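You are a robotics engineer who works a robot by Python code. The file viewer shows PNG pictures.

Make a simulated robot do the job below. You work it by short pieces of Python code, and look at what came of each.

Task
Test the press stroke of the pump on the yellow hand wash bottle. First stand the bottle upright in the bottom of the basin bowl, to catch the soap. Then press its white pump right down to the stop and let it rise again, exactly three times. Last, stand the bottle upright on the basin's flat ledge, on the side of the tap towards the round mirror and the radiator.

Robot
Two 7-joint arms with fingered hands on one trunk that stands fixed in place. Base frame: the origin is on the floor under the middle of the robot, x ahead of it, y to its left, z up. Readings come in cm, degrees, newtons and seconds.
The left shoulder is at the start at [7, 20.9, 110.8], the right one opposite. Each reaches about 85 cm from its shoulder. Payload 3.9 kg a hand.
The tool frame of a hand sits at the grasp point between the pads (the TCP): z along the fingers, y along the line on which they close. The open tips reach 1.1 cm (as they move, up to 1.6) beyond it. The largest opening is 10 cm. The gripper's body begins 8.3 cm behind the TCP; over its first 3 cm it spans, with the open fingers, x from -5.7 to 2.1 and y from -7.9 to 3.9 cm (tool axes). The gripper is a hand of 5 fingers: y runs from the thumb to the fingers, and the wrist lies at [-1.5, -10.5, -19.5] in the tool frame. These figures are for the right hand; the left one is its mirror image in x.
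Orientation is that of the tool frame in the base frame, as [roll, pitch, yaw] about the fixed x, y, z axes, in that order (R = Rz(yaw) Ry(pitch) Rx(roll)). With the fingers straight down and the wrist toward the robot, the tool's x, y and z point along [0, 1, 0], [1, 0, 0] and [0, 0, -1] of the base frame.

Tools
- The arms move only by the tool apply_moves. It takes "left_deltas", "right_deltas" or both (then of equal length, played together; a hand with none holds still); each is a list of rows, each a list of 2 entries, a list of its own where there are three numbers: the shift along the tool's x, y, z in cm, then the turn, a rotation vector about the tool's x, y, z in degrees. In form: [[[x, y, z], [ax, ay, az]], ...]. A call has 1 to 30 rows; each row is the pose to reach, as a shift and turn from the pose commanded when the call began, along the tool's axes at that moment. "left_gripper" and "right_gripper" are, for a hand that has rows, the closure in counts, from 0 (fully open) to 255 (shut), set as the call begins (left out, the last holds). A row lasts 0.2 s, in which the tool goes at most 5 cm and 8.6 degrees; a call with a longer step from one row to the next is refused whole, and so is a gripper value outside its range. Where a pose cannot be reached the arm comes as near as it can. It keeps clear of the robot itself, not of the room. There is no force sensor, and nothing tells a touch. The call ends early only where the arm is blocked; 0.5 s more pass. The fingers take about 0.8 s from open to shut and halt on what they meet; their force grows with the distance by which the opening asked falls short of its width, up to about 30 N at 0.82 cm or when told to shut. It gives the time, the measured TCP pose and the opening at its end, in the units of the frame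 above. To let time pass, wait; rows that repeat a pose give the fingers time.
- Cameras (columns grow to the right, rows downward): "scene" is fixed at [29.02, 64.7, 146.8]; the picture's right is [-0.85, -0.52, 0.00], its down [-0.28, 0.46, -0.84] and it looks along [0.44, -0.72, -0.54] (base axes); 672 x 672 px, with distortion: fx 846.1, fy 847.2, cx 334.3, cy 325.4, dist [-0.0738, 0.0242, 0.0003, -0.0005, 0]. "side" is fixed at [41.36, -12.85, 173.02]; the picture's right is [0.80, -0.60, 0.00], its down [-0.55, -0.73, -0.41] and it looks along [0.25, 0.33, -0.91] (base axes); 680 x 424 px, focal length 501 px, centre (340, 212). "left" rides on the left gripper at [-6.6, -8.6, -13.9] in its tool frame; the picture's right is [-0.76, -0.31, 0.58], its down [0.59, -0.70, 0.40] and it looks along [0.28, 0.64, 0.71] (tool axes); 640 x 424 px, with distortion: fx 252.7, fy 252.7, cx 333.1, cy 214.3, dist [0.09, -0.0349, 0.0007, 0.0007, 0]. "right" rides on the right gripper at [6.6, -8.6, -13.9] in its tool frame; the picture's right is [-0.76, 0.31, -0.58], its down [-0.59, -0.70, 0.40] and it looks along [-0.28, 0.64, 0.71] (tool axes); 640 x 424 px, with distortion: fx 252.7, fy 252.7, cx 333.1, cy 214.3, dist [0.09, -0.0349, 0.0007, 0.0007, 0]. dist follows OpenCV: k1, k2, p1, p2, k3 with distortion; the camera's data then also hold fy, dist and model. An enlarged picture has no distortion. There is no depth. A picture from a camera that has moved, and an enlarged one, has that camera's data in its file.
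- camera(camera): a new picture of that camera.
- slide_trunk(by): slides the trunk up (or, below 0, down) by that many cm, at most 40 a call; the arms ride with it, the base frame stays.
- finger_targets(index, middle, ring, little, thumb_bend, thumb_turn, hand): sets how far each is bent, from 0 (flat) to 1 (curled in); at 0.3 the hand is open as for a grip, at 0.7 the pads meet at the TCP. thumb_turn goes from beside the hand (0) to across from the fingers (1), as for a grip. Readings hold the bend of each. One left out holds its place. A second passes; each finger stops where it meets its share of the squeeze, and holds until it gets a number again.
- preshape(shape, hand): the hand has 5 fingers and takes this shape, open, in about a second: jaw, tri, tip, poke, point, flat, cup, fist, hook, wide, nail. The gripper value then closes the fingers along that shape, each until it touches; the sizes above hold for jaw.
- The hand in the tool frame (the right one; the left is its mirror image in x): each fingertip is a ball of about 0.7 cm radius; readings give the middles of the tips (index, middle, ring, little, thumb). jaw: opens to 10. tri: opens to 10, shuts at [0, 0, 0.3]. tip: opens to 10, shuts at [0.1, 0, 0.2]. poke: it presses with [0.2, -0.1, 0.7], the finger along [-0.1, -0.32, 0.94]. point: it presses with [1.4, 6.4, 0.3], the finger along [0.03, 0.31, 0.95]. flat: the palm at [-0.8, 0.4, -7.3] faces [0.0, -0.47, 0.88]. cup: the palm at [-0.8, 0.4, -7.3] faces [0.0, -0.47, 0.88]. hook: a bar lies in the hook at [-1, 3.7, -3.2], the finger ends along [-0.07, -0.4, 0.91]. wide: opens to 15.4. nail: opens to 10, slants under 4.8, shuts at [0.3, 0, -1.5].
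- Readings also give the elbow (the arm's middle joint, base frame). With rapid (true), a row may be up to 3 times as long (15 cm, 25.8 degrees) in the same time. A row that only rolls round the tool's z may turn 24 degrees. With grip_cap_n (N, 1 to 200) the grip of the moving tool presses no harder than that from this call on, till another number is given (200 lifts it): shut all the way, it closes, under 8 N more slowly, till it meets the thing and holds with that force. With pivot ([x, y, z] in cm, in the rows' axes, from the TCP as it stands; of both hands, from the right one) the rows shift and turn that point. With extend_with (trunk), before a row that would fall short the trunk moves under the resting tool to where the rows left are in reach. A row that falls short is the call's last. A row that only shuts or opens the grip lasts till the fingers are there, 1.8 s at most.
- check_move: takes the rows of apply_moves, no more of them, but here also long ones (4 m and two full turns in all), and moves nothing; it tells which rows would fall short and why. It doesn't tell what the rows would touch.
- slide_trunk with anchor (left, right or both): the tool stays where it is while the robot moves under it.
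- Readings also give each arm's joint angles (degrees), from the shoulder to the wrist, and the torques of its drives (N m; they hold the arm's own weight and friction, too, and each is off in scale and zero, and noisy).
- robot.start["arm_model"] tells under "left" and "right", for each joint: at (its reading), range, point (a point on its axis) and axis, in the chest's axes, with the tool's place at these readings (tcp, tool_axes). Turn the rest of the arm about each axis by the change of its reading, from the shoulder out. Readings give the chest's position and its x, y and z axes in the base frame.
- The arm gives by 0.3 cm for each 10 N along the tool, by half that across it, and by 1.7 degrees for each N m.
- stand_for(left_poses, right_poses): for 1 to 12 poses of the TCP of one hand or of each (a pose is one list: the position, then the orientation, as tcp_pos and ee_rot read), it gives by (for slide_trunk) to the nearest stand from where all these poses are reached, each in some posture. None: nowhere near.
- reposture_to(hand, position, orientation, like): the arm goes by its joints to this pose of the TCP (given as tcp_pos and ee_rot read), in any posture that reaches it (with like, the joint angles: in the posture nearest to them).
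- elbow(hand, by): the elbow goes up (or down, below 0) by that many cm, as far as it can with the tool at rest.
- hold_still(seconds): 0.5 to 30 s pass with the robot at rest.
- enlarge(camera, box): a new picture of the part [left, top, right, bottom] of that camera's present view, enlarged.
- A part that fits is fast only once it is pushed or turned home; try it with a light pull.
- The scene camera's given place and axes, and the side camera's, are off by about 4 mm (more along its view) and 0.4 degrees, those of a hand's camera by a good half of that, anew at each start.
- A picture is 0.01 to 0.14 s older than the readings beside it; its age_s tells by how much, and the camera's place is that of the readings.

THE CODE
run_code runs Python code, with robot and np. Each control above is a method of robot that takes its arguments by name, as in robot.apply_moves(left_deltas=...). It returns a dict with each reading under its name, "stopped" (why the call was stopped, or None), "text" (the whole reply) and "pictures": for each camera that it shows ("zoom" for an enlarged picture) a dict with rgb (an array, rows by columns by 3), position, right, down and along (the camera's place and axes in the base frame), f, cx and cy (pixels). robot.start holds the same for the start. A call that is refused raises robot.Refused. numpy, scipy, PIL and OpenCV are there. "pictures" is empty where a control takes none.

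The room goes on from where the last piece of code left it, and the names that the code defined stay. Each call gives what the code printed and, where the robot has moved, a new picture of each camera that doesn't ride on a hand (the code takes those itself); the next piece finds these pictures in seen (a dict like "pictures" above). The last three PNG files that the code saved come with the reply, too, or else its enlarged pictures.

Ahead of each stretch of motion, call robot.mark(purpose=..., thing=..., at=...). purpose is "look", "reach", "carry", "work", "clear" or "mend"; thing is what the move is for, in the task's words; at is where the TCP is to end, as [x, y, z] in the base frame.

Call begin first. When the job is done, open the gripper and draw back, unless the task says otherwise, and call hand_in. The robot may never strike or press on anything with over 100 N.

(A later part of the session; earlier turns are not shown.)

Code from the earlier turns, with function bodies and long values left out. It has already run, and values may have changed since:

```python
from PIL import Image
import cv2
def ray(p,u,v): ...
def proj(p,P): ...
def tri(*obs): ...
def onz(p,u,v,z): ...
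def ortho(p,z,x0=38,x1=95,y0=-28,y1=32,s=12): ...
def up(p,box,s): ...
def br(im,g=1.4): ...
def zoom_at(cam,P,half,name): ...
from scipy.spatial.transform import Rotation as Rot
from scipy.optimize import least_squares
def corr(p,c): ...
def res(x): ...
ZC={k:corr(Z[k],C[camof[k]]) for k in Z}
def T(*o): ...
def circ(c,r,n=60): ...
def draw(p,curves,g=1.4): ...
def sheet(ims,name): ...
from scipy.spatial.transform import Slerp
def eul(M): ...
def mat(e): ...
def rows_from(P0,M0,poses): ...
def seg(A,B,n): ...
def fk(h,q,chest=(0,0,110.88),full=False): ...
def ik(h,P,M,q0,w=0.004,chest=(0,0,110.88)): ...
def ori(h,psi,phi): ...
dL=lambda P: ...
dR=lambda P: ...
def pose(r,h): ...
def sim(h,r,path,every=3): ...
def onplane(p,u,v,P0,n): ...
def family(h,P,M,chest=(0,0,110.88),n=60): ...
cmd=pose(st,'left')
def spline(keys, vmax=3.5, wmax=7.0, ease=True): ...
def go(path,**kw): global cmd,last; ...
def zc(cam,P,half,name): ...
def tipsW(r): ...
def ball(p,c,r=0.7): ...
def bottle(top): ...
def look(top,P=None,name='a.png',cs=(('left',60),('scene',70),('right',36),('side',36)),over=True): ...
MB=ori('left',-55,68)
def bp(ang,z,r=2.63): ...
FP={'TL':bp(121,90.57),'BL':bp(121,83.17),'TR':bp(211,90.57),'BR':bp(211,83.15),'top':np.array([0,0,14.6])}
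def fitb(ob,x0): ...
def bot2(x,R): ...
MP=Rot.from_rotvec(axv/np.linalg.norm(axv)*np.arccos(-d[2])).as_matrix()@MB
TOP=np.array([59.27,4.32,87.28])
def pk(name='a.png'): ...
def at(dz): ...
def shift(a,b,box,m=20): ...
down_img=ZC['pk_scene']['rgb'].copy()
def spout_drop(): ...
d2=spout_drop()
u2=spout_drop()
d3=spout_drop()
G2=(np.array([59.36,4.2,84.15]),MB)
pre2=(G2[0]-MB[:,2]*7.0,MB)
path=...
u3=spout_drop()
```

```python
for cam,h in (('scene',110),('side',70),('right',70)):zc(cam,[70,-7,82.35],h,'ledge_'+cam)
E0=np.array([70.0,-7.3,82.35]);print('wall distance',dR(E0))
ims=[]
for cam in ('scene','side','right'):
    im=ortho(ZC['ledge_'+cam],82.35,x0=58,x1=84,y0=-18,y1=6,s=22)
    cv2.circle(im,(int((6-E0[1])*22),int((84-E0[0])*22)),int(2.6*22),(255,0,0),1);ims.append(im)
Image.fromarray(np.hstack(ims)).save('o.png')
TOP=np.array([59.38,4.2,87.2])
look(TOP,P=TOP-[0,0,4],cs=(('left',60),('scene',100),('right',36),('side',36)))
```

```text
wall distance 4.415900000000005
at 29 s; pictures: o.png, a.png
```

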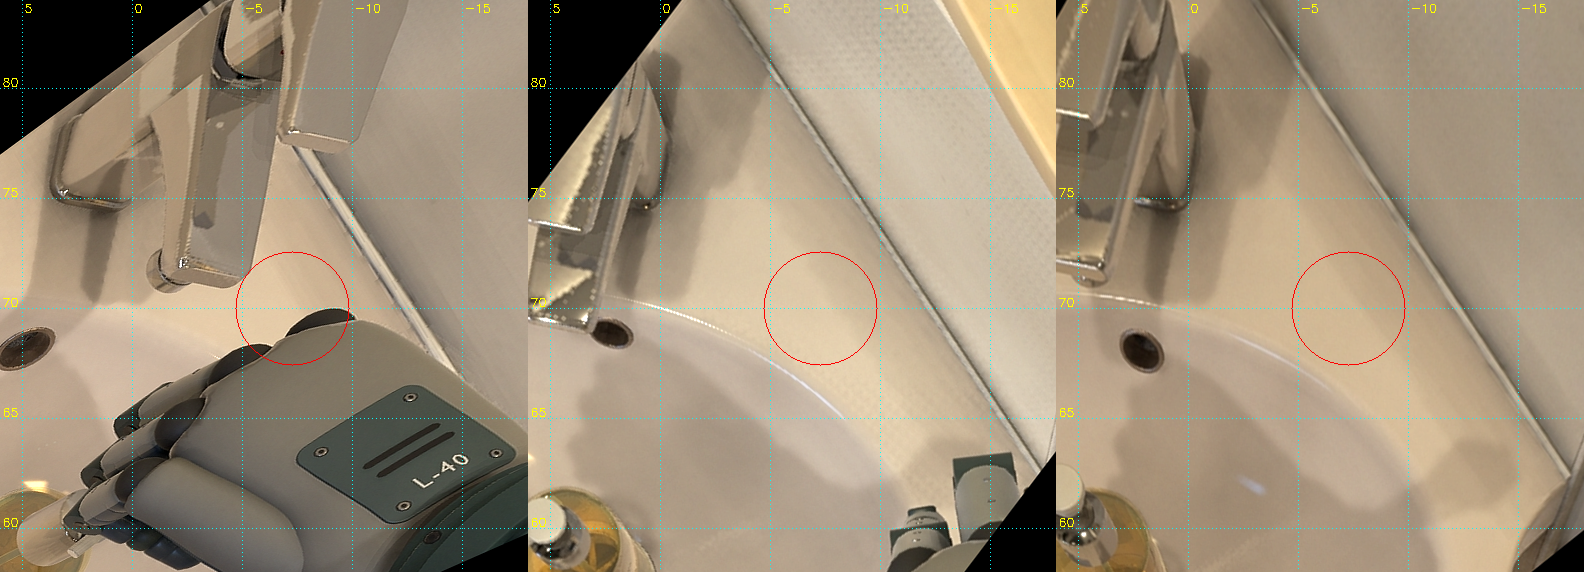

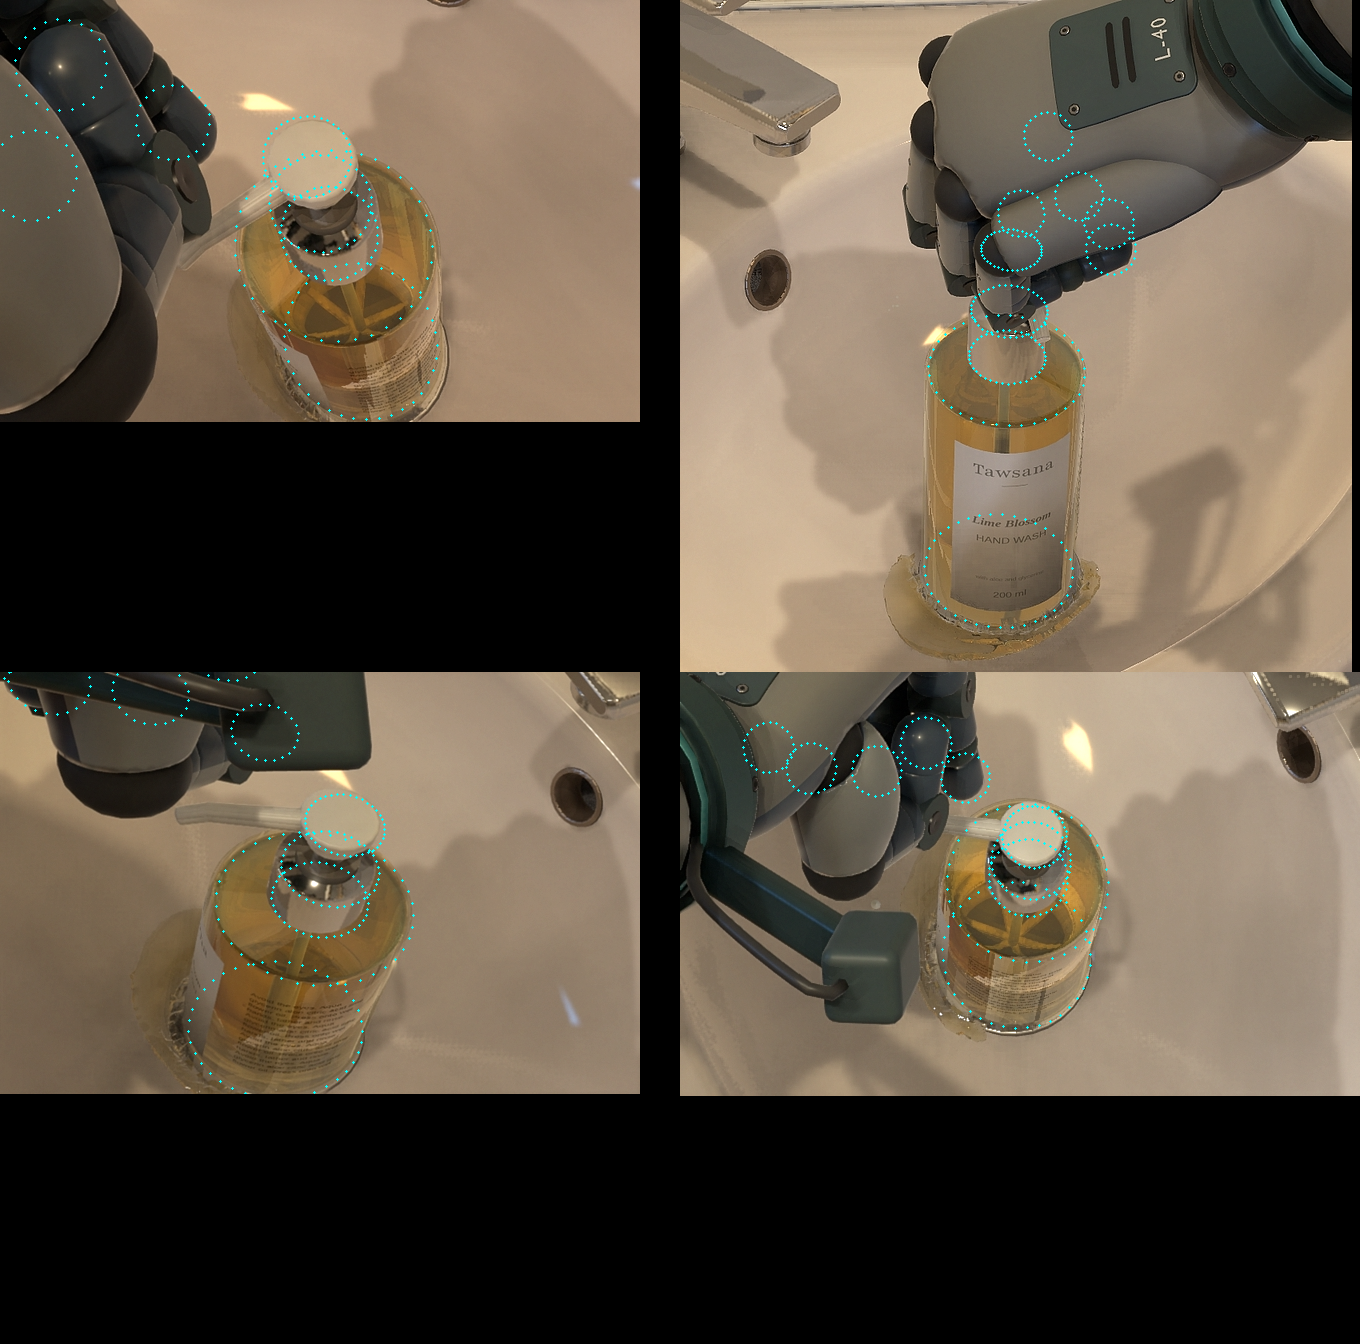

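```python
G2=(np.array([59.35,4.24,84.2]),MB)
robot.mark(purpose="reach",thing="yellow hand wash bottle, by its collar",at=G2[0].tolist())
r=robot.preshape(shape='jaw',hand='left');last=r;print(r['left_width'],r['left_fingertips'])
r=go(spline([cmd,G2],vmax=1.8),left_gripper=148)
print(tipsW(last).round(2))
look(TOP,cs=(('left',60),('scene',70),('right',36),('side',36)))
```

```text
9.54 [[-0.52, 5.46, -0.04], [1.1, 5.32, 0.33], [2.78, 5.18, 0.21], [4.35, 4.54, -1.68], [0.05, -5.51, 0.34]]
stopped None t 31.5 tcp [59.38  4.37 84.1 ] err [ 0.03  0.13 -0.1 ] [ 0.22  0.04 -0.36] width 4.07
 tips [[-0.66, 2.72, 0.31], [1.13, 2.69, 0.37], [2.83, 2.93, -0.06], [4.2, 2.86, -1.35], [-0.01, -2.76, 0.27]] bend [0.54, 0.54, 0.53, 0.54, 0.53, 1.0]
 q [110.5, 26.6, 52.2, 105.6, -108.1, -70.3, 157.4] tau [15.67, 1.22, 8.21, -1.62, -0.79, -0.28, -0.08] elbow [32.82, 31.74, 118.53] chest [0.04, -0.05, 110.71]
[[62.03  5.32 84.06]
 [61.08  6.65 83.34]
 [60.29  8.22 83.11]
 [59.23  9.62 83.8 ]
 [57.17  2.71 83.85]]
at 31 s; pictures: scene, side, a.png
```

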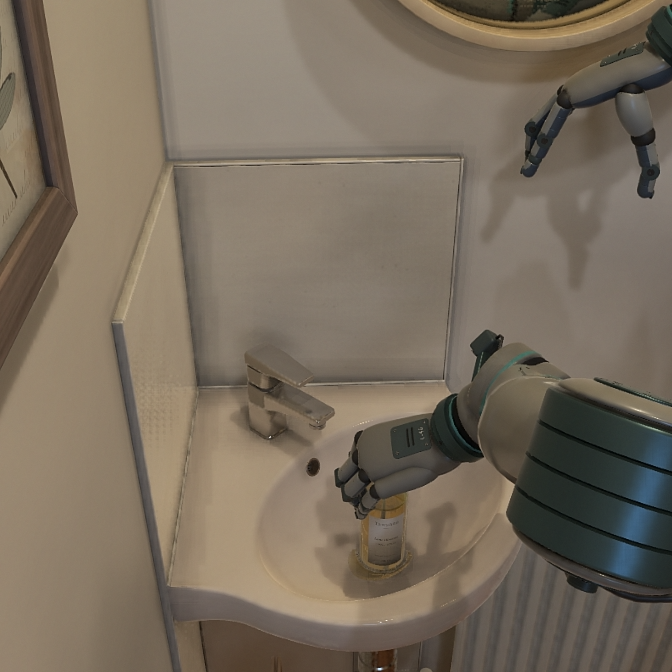

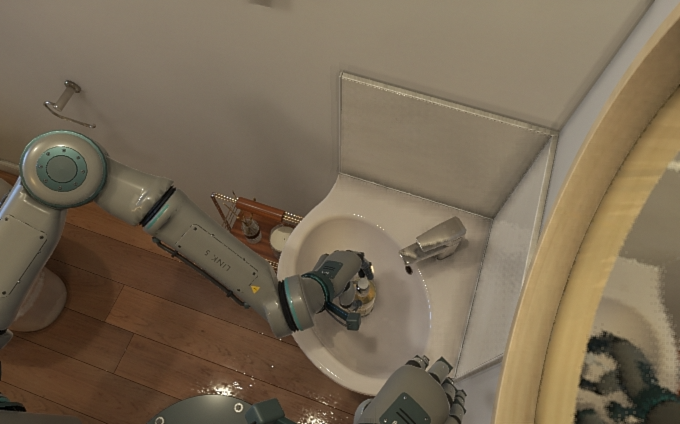

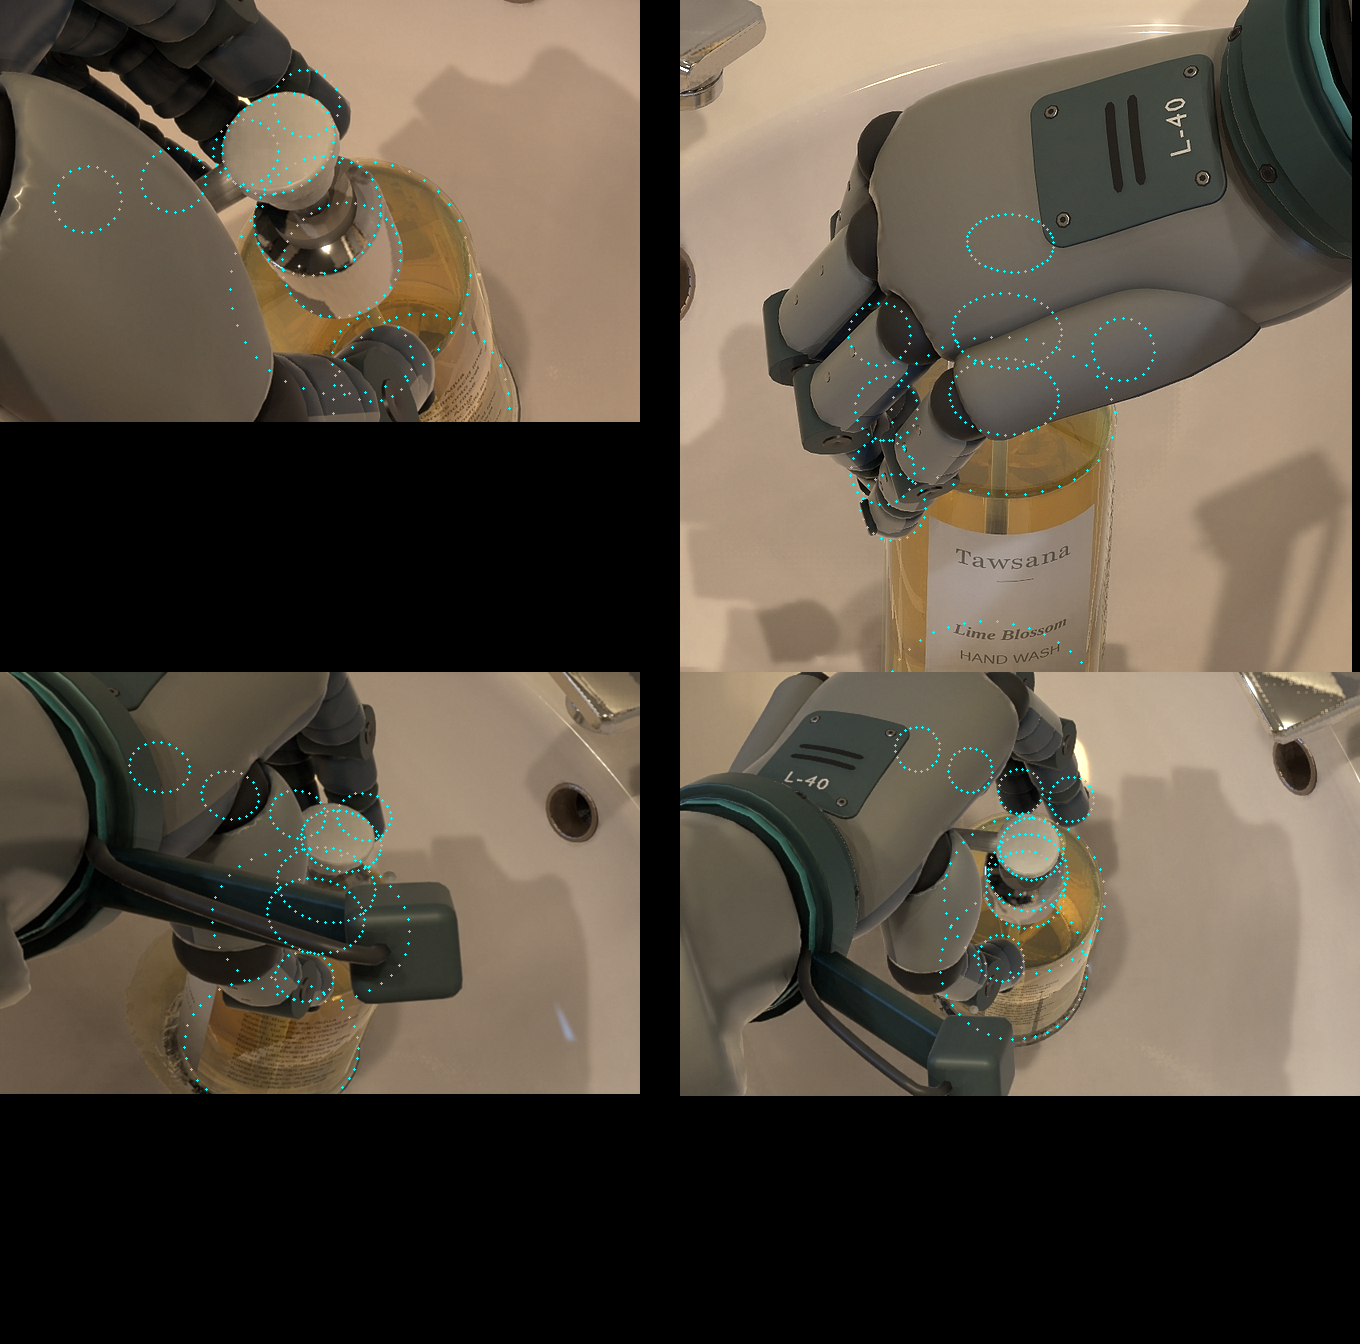

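```python
r=go([cmd],left_gripper=222,grip_cap_n=22)
tw=tipsW(last);print(tw.round(2),np.linalg.norm(tw[:,:2]-TOP[:2],axis=1).round(2))
look(TOP,cs=(('left',70),('scene',100),('right',45),('side',36)),over=False)
```

```text
stopped None t 32.7 tcp [59.36  4.41 84.09] err [ 0.01  0.17 -0.11] [ 0.41 -0.06 -0.29] width 2.01
 tips [[-0.69, 1.55, 0.39], [1.09, 1.69, 0.32], [2.81, 1.3, 0.06], [4.21, 1.34, -1.13], [0.0, -1.66, 0.14]] bend [0.64, 0.62, 0.66, 0.67, 0.6, 1.0]
 q [110.5, 26.6, 52.2, 105.6, -108.0, -70.4, 157.4] tau [16.06, 0.19, 8.74, -2.03, -0.69, -0.26, -0.09] elbow [32.64, 31.67, 118.47] chest [0.04, -0.05, 110.71]
[[61.08  4.65 83.99]
 [60.24  6.11 83.4 ]
 [58.96  7.28 83.  ]
 [58.    8.73 83.59]
 [58.03  3.42 83.95]] [1.76 2.1  3.11 4.74 1.56]
at 33 s; pictures: scene, side, a.png
```

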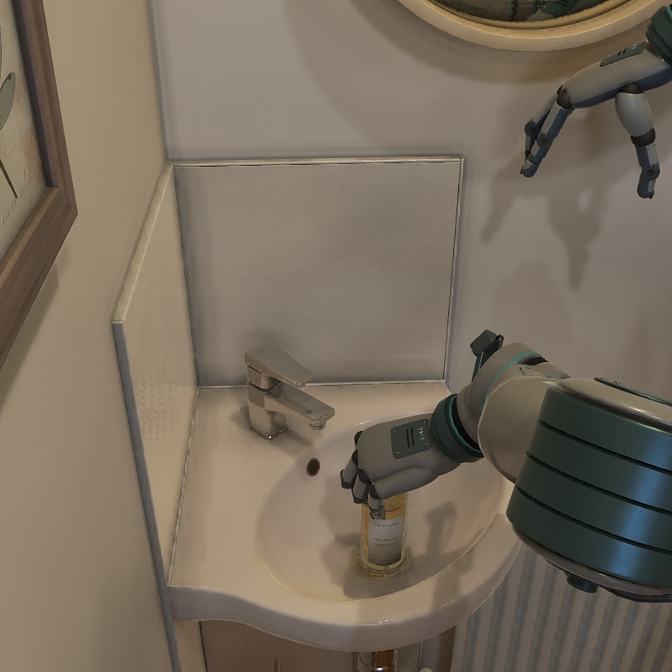

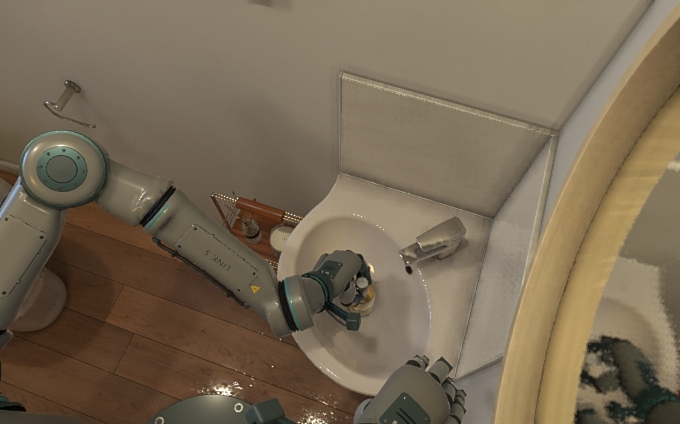

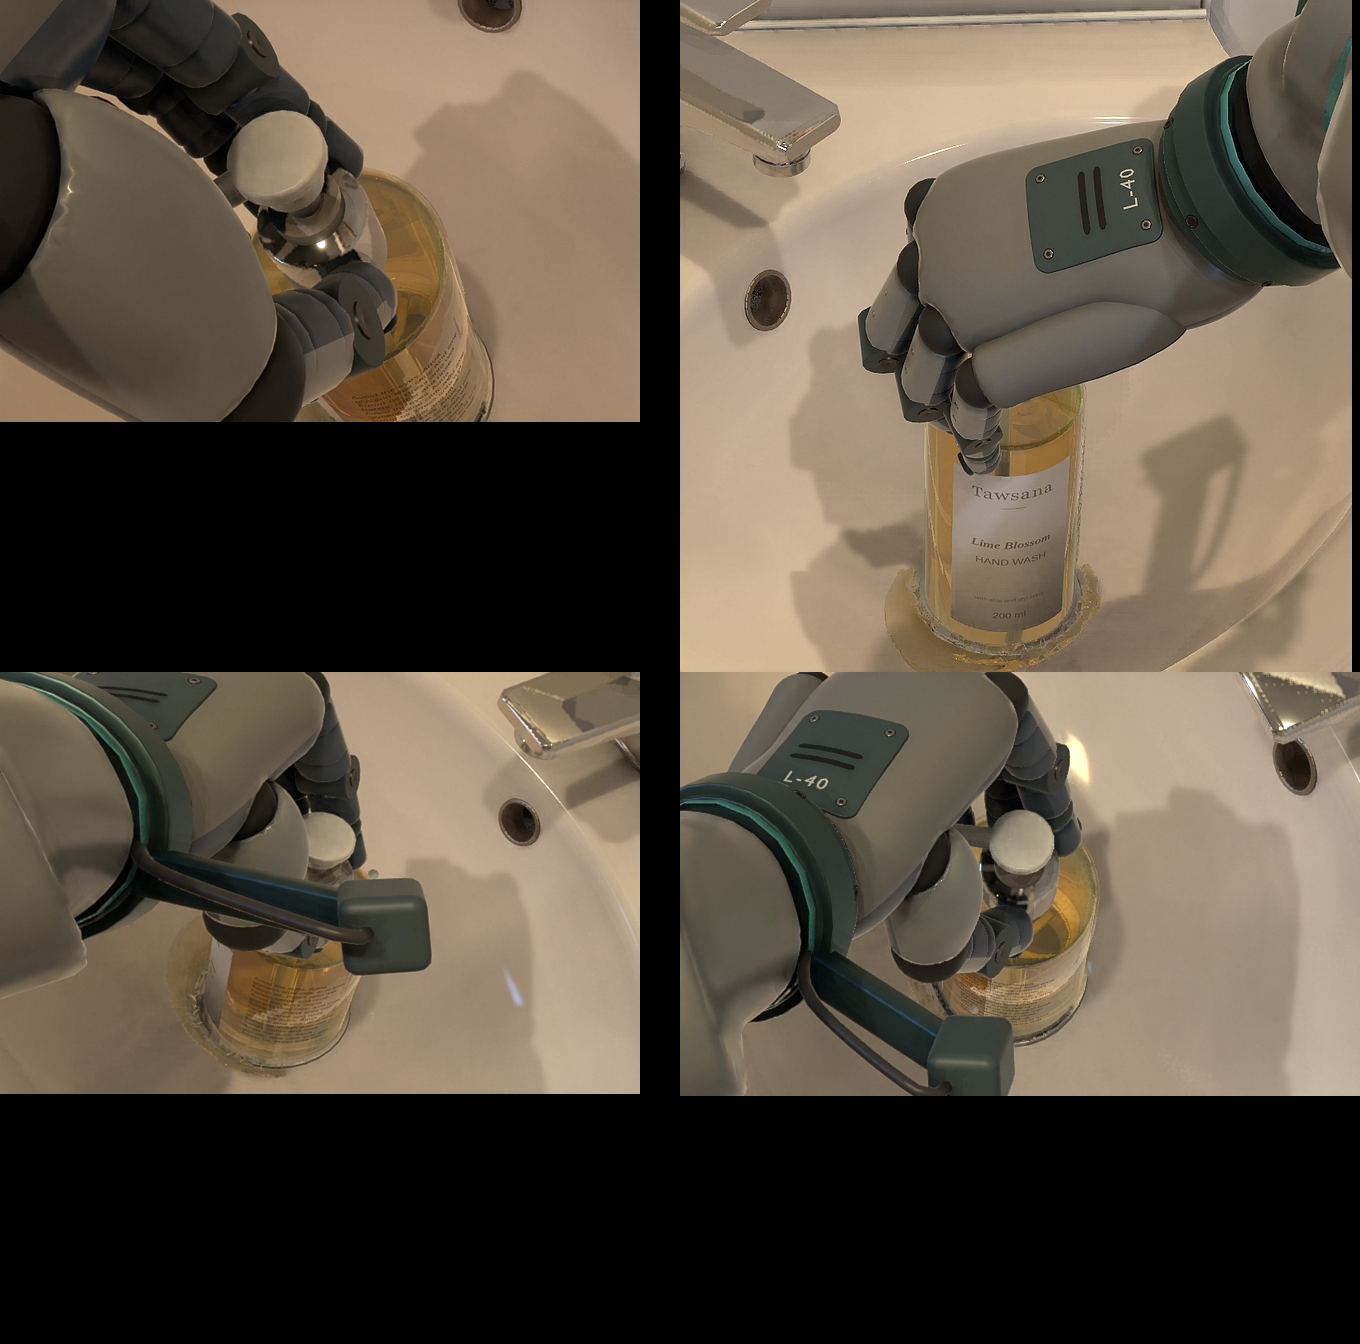

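```python
Pg,Mg=pose(last,'left')
off_bot=Mg.T@(np.array([59.33,4.27,72.62])-Pg);off_top=Mg.T@(np.array([59.3,4.42,87.2])-Pg)
ME=ori('left',-75,68);E0=np.array([70.3,-7.25,82.35])
E=(E0-ME@off_bot,ME);print(E[0])
keys=[cmd,(cmd[0]+[0.1,-0.1,4.5],MB),(np.array([60.6,1.8,93.6]),ori('left',-61,68)),(np.array([64.3,-3.3,96.2]),ori('left',-70,68)),(E[0]+[-1.0,0.6,2.2],ME),(E[0]+[0,0,1.2],ME)]
path=spline(keys,vmax=1.8,wmax=4.5)
rt=np.array(last['right_fingertips'])@pose(last,'right')[1].T+pose(last,'right')[0]
for P,M in path+[E]:
    camp=P+M@np.array([-6.6,-8.6,-13.9]);b=P+M@off_bot
    print(P.round(1),'base',b.round(1),'tap',np.linalg.norm(b[:2]-[67,2.07]).round(1),'cam-wall',dR(camp).round(1),'cam-rhand',np.linalg.norm(rt-camp,axis=1).min().round(1))
ck=robot.check_move(left_deltas=rows_from(*cmd,path+[E]));print(ck['text'])
if 'every row is in reach' in ck['text']:
    robot.mark(purpose="carry",thing="yellow hand wash bottle to the ledge on the mirror side of the tap",at=E[0].tolist())
    r=go(path)
    P,M=pose(r,'left');topn=P+M@off_top;print('top',topn,'bot',P+M@off_bot)
    ims=[]
    for cam,h in (('scene',75),('right',50),('side',45),('left',80)):
        z=zc(cam,topn-[0,0,9],h,'e_'+cam);ims.append(draw(z,[circ(E0,2.6,40)],1.5))
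    sheet(ims,'a.png')
```

```text
[70.41382999 -7.05592606 93.81868685]
[59.4  4.2 84.8] base [59.3  4.  73.4] tap 7.9 cam-wall 18.8 cam-rhand 18.5
[59.4  4.2 86.2] base [59.3  4.  74.7] tap 7.9 cam-wall 18.8 cam-rhand 17.4
[59.4  4.2 87.9] base [59.4  4.  76.4] tap 7.9 cam-wall 18.7 cam-rhand 16.1
[59.5  4.  89.5] base [59.5  3.8 78. ] tap 7.7 cam-wall 18.7 cam-rhand 14.9
[59.8  3.4 91.2] base [59.7  3.2 79.7] tap 7.3 cam-wall 18.3 cam-rhand 13.5
[60.2  2.5 92.7] base [60.2  2.3 81.3] tap 6.8 cam-wall 17.6 cam-rhand 12.0
[60.7  1.6 93.8] base [60.7  1.3 82.4] tap 6.4 cam-wall 16.8 cam-rhand 10.8
[61.5  0.3 94.8] base [61.4  0.1 83.3] tap 5.9 cam-wall 15.7 cam-rhand 9.6
[62.4 -1.1 95.6] base [62.3 -1.3 84.1] tap 5.8 cam-wall 14.4 cam-rhand 8.3
[63.5 -2.5 96.1] base [63.4 -2.7 84.6] tap 5.9 cam-wall 13.0 cam-rhand 7.5
[64.7 -3.6 96.2] base [64.6 -3.8 84.7] tap 6.4 cam-wall 11.7 cam-rhand 7.2
[66.1 -4.6 96.2] base [66.  -4.8 84.7] tap 6.9 cam-wall 10.3 cam-rhand 7.6
[67.7 -5.5 96.1] base [67.6 -5.7 84.7] tap 7.8 cam-wall 8.8 cam-rhand 8.4
[69.1 -6.3 96. ] base [69.  -6.5 84.6] tap 8.8 cam-wall 7.6 cam-rhand 9.3
[70.  -6.8 95.5] base [69.9 -7.  84.1] tap 9.6 cam-wall 6.7 cam-rhand 10.2
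[70.4 -7.1 95. ] base [70.3 -7.2 83.5] tap 9.9 cam-wall 6.3 cam-rhand 10.7
[70.4 -7.1 93.8] base [70.3 -7.2 82.4] tap 9.9 cam-wall 6.3 cam-rhand 11.2
every row is in reach
left fingertips at the last pose, as now bent (base frame): [[72.1, -7.4, 93.6], [71.8, -5.7, 93.0], [70.9, -4.2, 92.6], [70.5, -2.5, 93.2], [68.8, -7.5, 93.5]]
stopped None t 36.6 tcp [70.32 -7.11 94.79] err [-0.09 -0.05 -0.23] [-0.02  0.09 -0.14] width 1.44
 tips [[-0.45, 1.41, 0.37], [1.1, 1.71, 0.39], [2.82, 0.92, 0.07], [4.23, 1.1, -1.09], [0.08, -1.77, 0.35]] bend [0.64, 0.62, 0.69, 0.68, 0.61, 1.0]
 q [105.5, 9.8, 68.3, 66.6, -86.7, -58.5, 105.1] tau [21.02, 2.36, 9.04, -3.22, -0.79, 0.48, 0.0] elbow [34.87, 23.29, 117.6] chest [0.09, -0.06, 110.94]
top [70.2822745  -7.05932347 97.89995316] bot [70.1877683  -7.30856652 83.32158746]
at 37 s; pictures: scene, side, a.png
```

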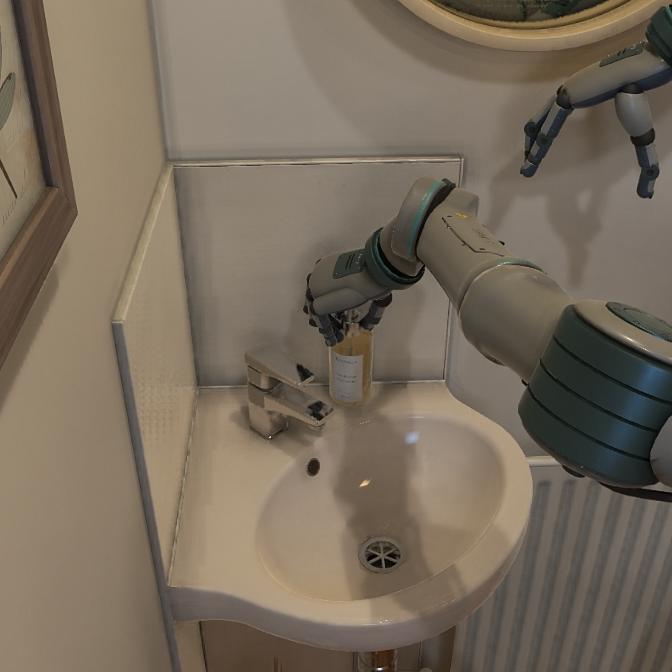

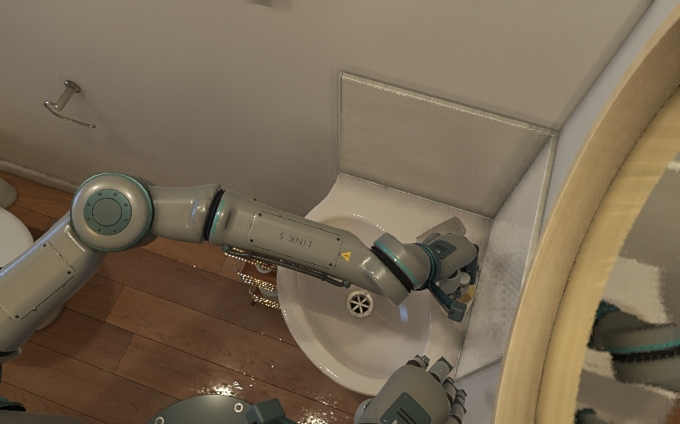

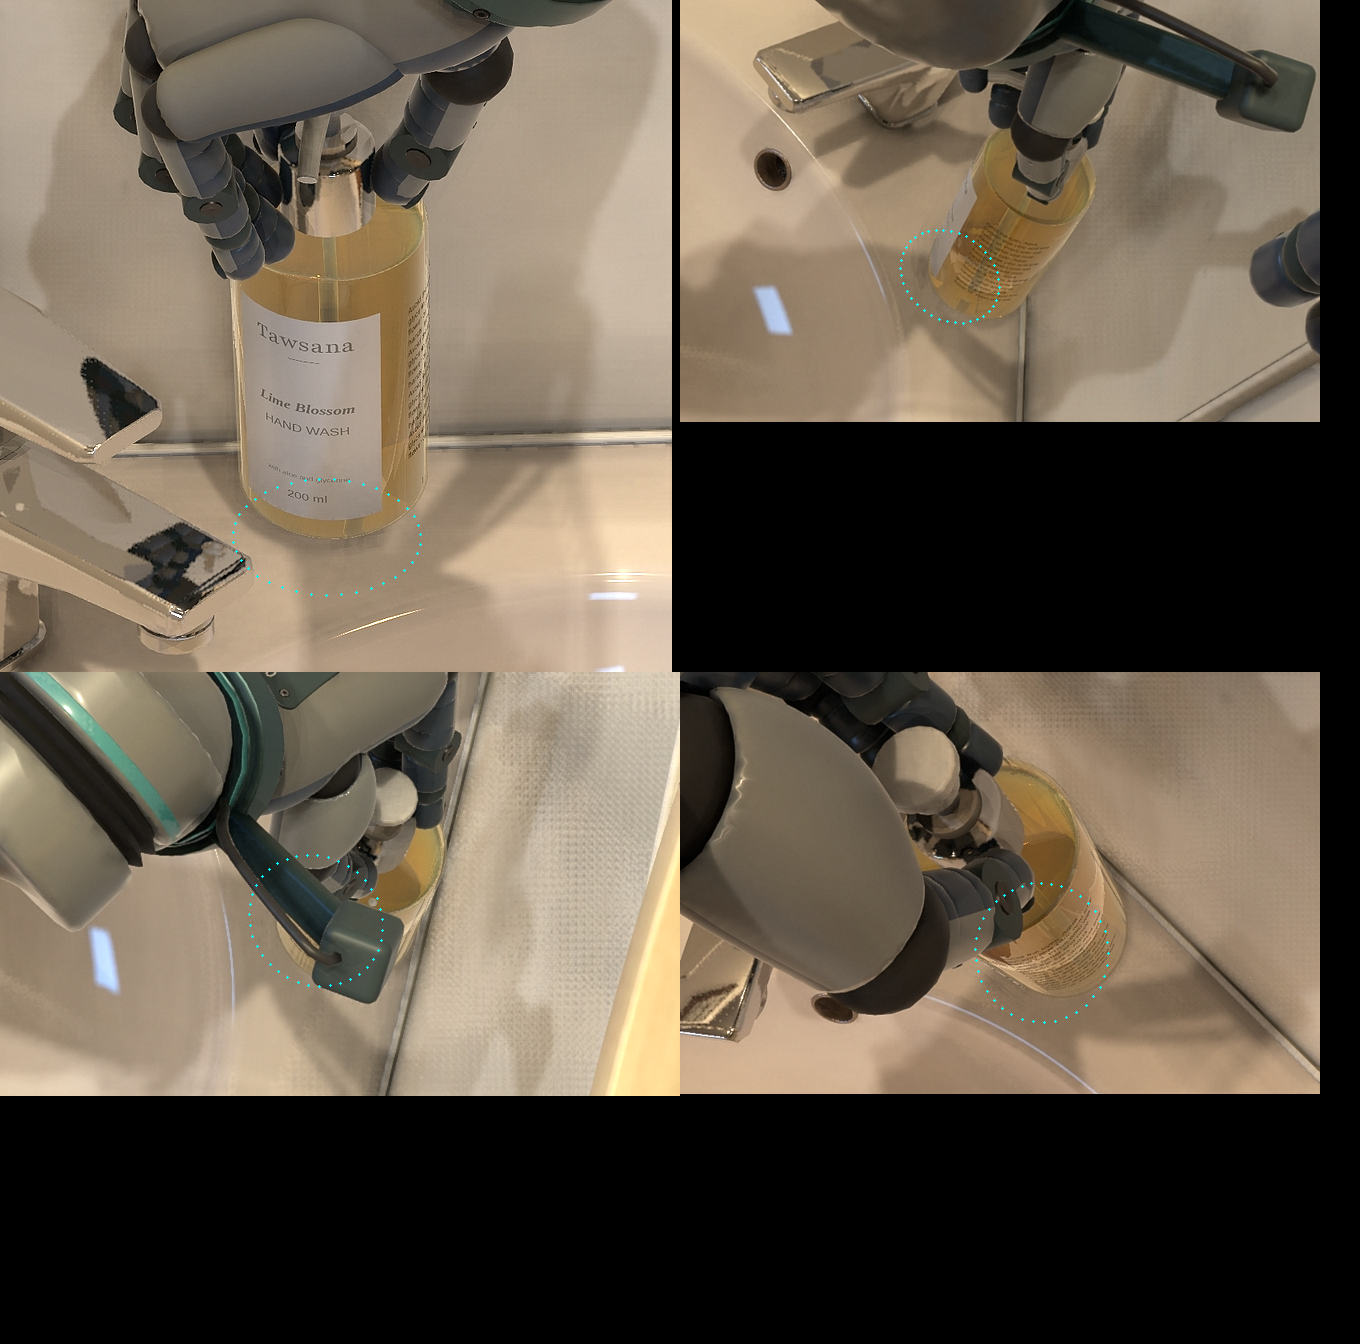

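```python
x,R=fitb([('e_scene','TL',243,291),('e_scene','TR',381,314),('e_scene','BL',252,490),('e_scene','BR',382,510),('e_side','top',388,796-672),('e_right','BR',937-680,279),('e_right','TR',977-680,197),('e_left','top',923-680,761-672)],np.array([70.2,-7.5,83.3,0,0,-60.]))
print('wall',dR(x[:3]))
sheet([draw(ZC['e_'+c],bot2(x,R),1.5) for c in ('scene','right','side','left')],'a.png')
```

```text
base [70.75 -8.53 83.3 ] tilt [-6.68 -2.64] yaw -62.8 top [70.08 -6.83 97.78] res [ 1.6 -3.8 -0.3 -0.2 -1.  -0.2 -1.   7.5  5.8  4.9  1.2  3.3  5.6  4.9
 -8.8  0.4]
wall 2.979233473136558
at 37 s; pictures: a.png
```

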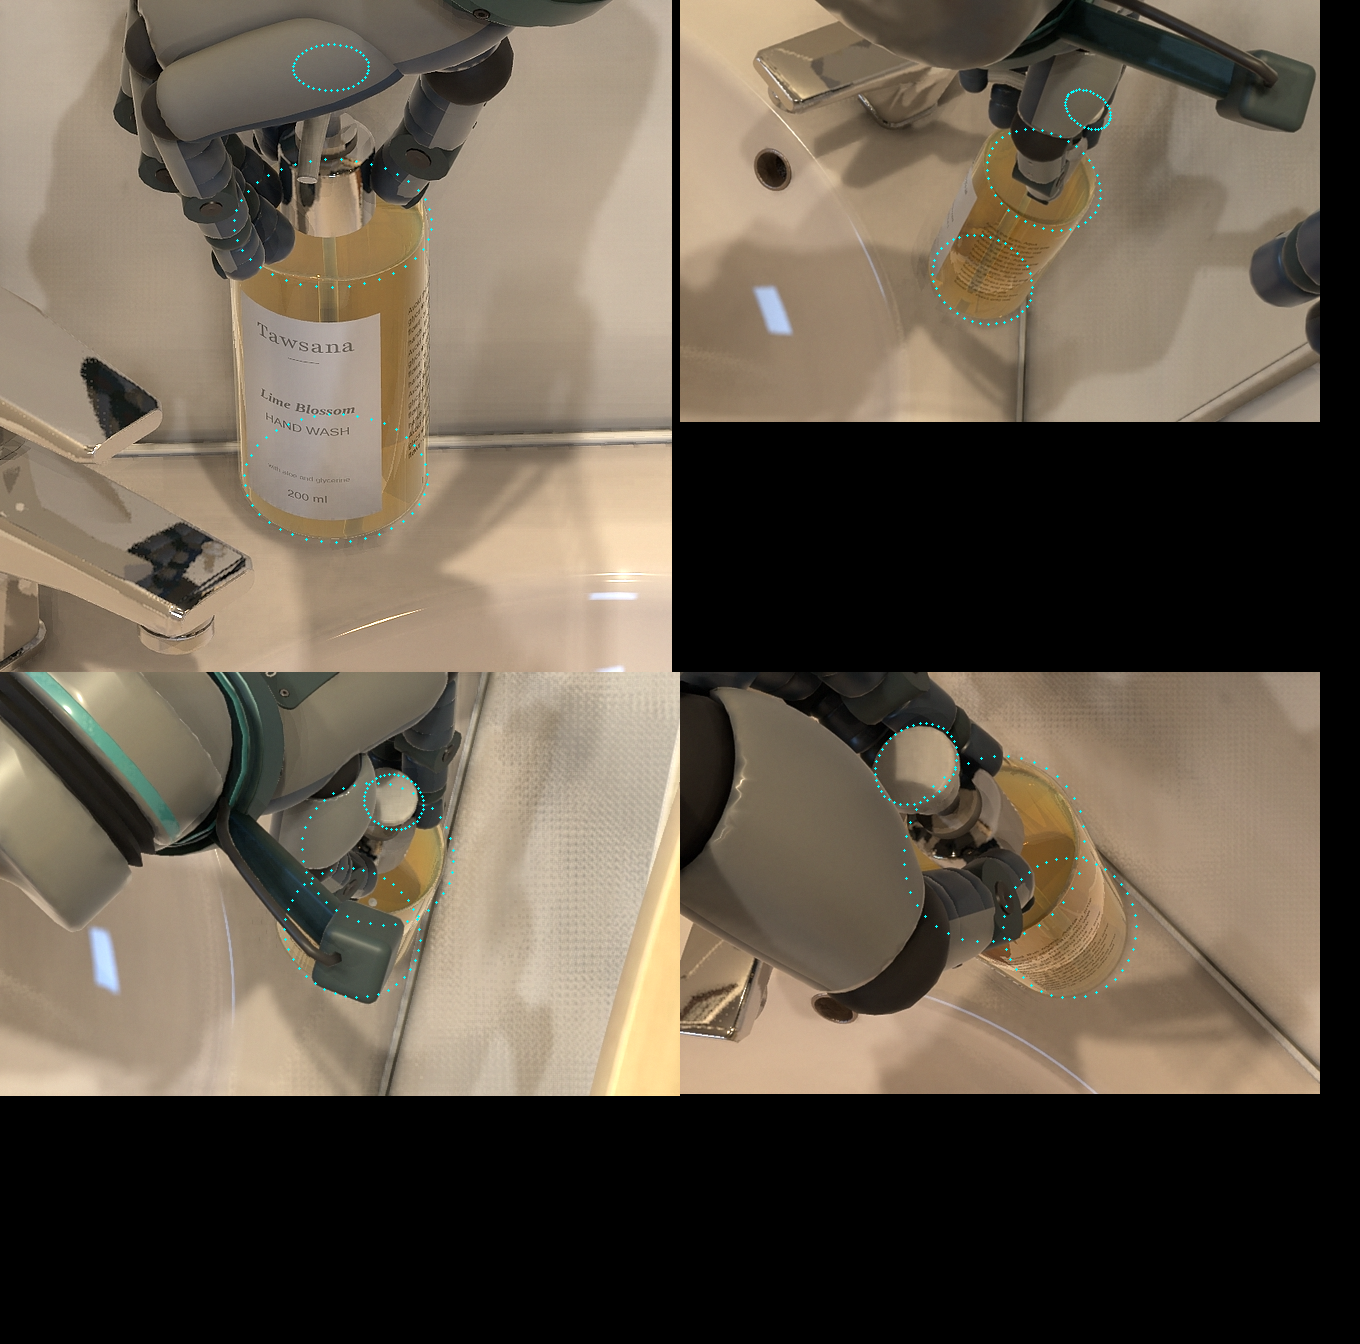

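```python
ims=[]
for cam,h in (('scene',56),('right',36),('side',36),('left',56)):
    z=zc(cam,[70.4,-7.8,88],h,'f_'+cam);ims.append(draw(z,[],1.6))
Image.fromarray(ims[1]).resize((1280,848),Image.BICUBIC).save('a.png')
Image.fromarray(ims[2]).resize((1360,848),Image.BICUBIC).save('b.png')
Image.fromarray(ims[3]).resize((1280,848),Image.BICUBIC).save('c.png')
print(ZC['f_right']['position'],ZC['b_right']['position'],ZC['f_right']['along'],ZC['b_right']['along'])
```

```text
[ 38.29000784  -8.06370364 128.68502427] [ 38.25000867  -8.05370998 128.70499965] [ 0.67001227 -0.19971646 -0.71492629] [ 0.6703128  -0.19981704 -0.71462718]
at 37 s; pictures: a.png, b.png, c.png
```

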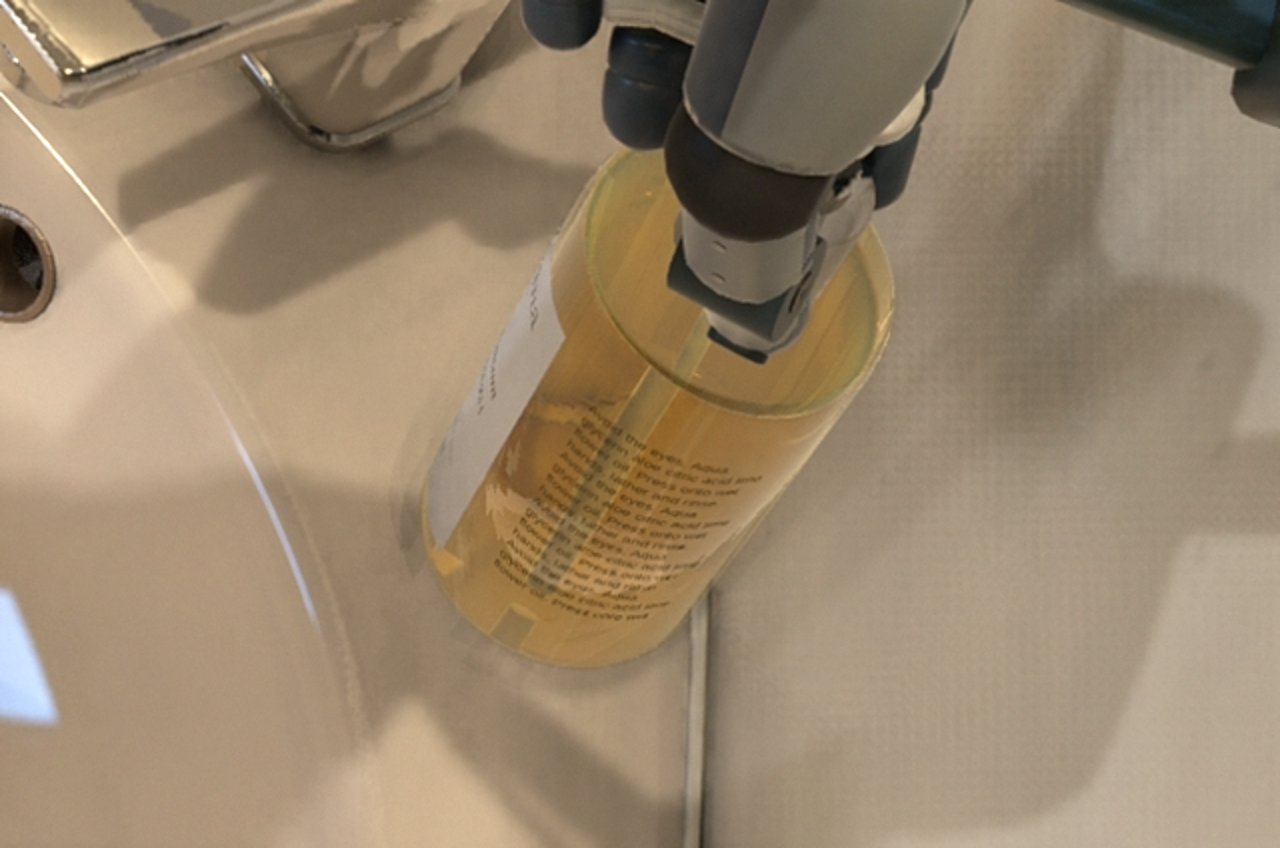

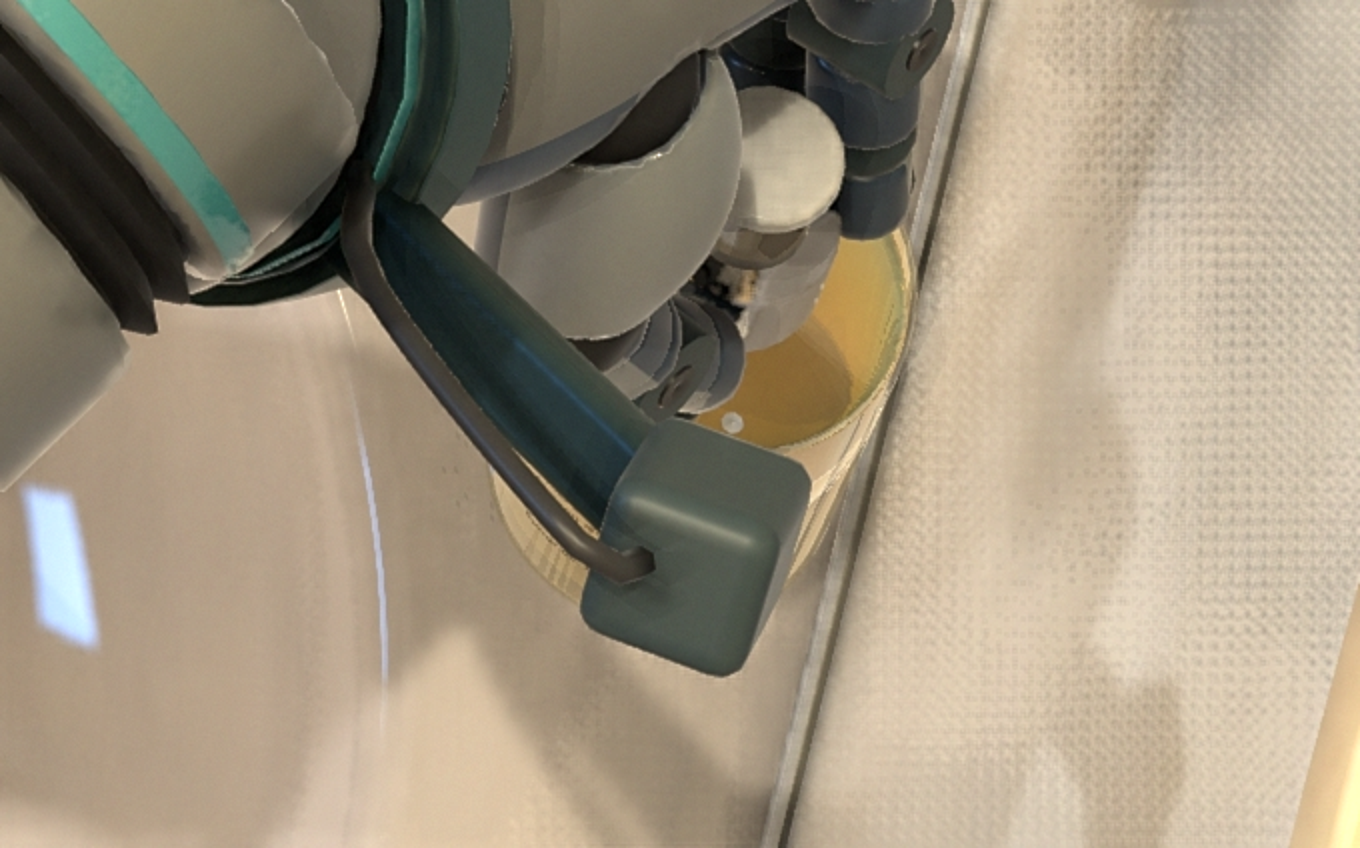

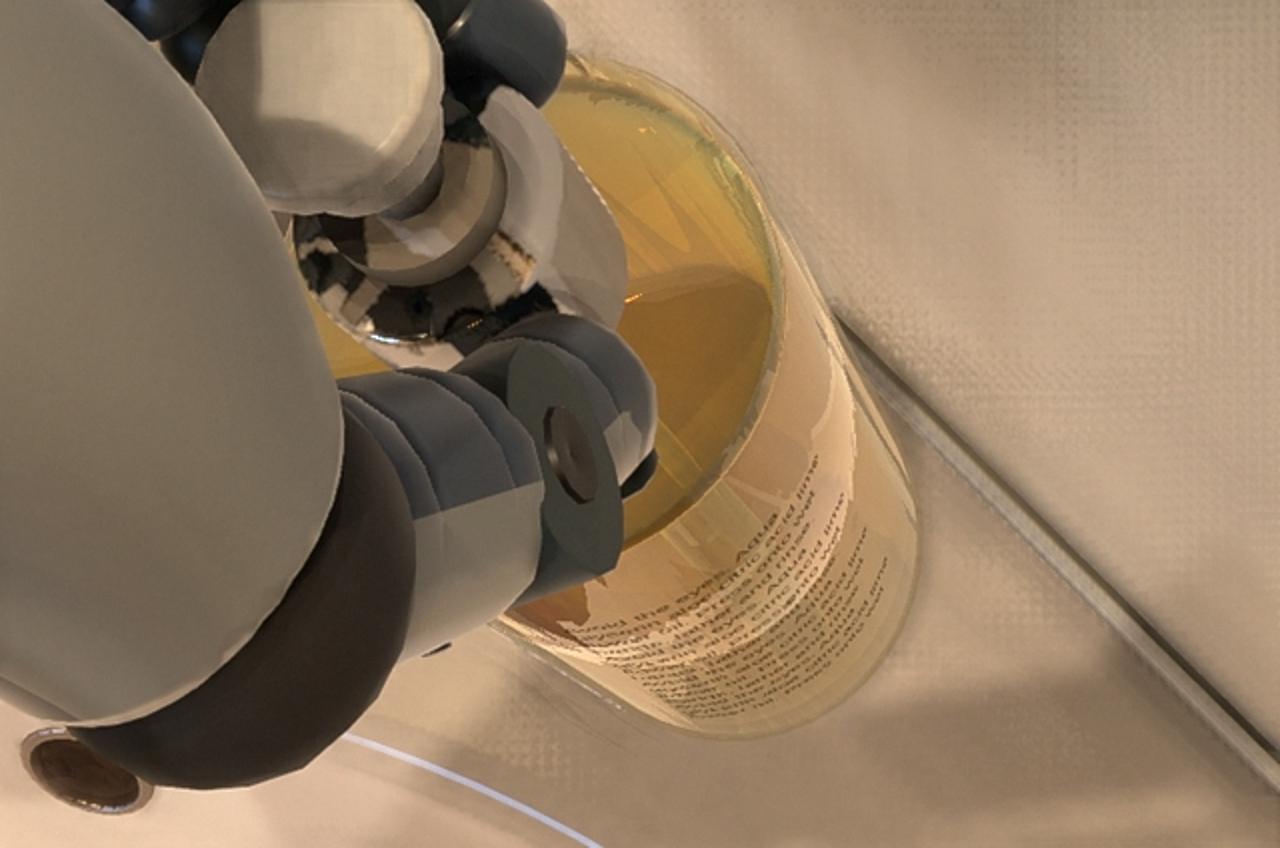

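```python
pts=[('e_scene','TL',243,291),('e_scene','TR',381,314),('e_scene','BL',252,490),('e_scene','BR',382,510),('f_side','top',773/2,154/2),('f_right','BR',438/2,549/2),('f_right','TR',566/2,338/2),('f_left','top',314/2,84/2)]
sil=[('e_scene',231,300),('e_scene',240,480),('e_scene',429,250),('e_scene',427,470),('f_right',556/2,238/2),('f_right',440/2,445/2),('f_right',880/2,358/2),('f_right',700/2,597/2),('f_side',897/2,377/2),('f_side',825/2,528/2),('f_left',780/2,215/2),('f_left',895/2,445/2),('f_left',505/2,630/2),('f_left',640/2,710/2)]
def f(x):
    R=Rot.from_rotvec(np.radians([x[3],x[4],0])).as_matrix()@Rot.from_euler('z',x[5],degrees=True).as_matrix();r=[]
    for k,n,u,v in pts:
        Q=x[:3]+R@FP[n];p=ZC[k];r+=list((proj(p,Q)[0]-[u,v])*((Q-p['position'])@p['along'])/p['f'])
    for k,u,v in sil:
        o,d=ray(ZC[k],u,v);n=np.cross(d,R[:,2]);n/=np.linalg.norm(n);r.append(abs((o-x[:3])@n)-x[6])
    return np.array(r)
s2=least_squares(f,np.append(x,2.63));x=s2.x;R=Rot.from_rotvec(np.radians([x[3],x[4],0])).as_matrix()
print(x.round(2),s2.fun.round(2),'wall',dR(x[:3]),'top',x[:3]+R@FP['top'])
sheet([draw(ZC['f_'+c],bot2(x,R),1.5) for c in ('scene','right','side','left')],'a.png')
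```

```text
[ 70.65  -8.05  83.53  -5.57  -2.87 -61.16   2.59] [ 0.02 -0.11  0.02 -0.05 -0.14  0.09 -0.1   0.26 -0.03  0.07  0.13  0.13
  0.12 -0.01 -0.26 -0.1   0.07 -0.09 -0.03  0.07  0.17  0.21 -0.12 -0.16
  0.01 -0.01  0.18  0.09 -0.15 -0.23] wall 3.430902717821337 top [69.92027737 -6.63325754 98.04307143]
at 37 s; pictures: a.png
```

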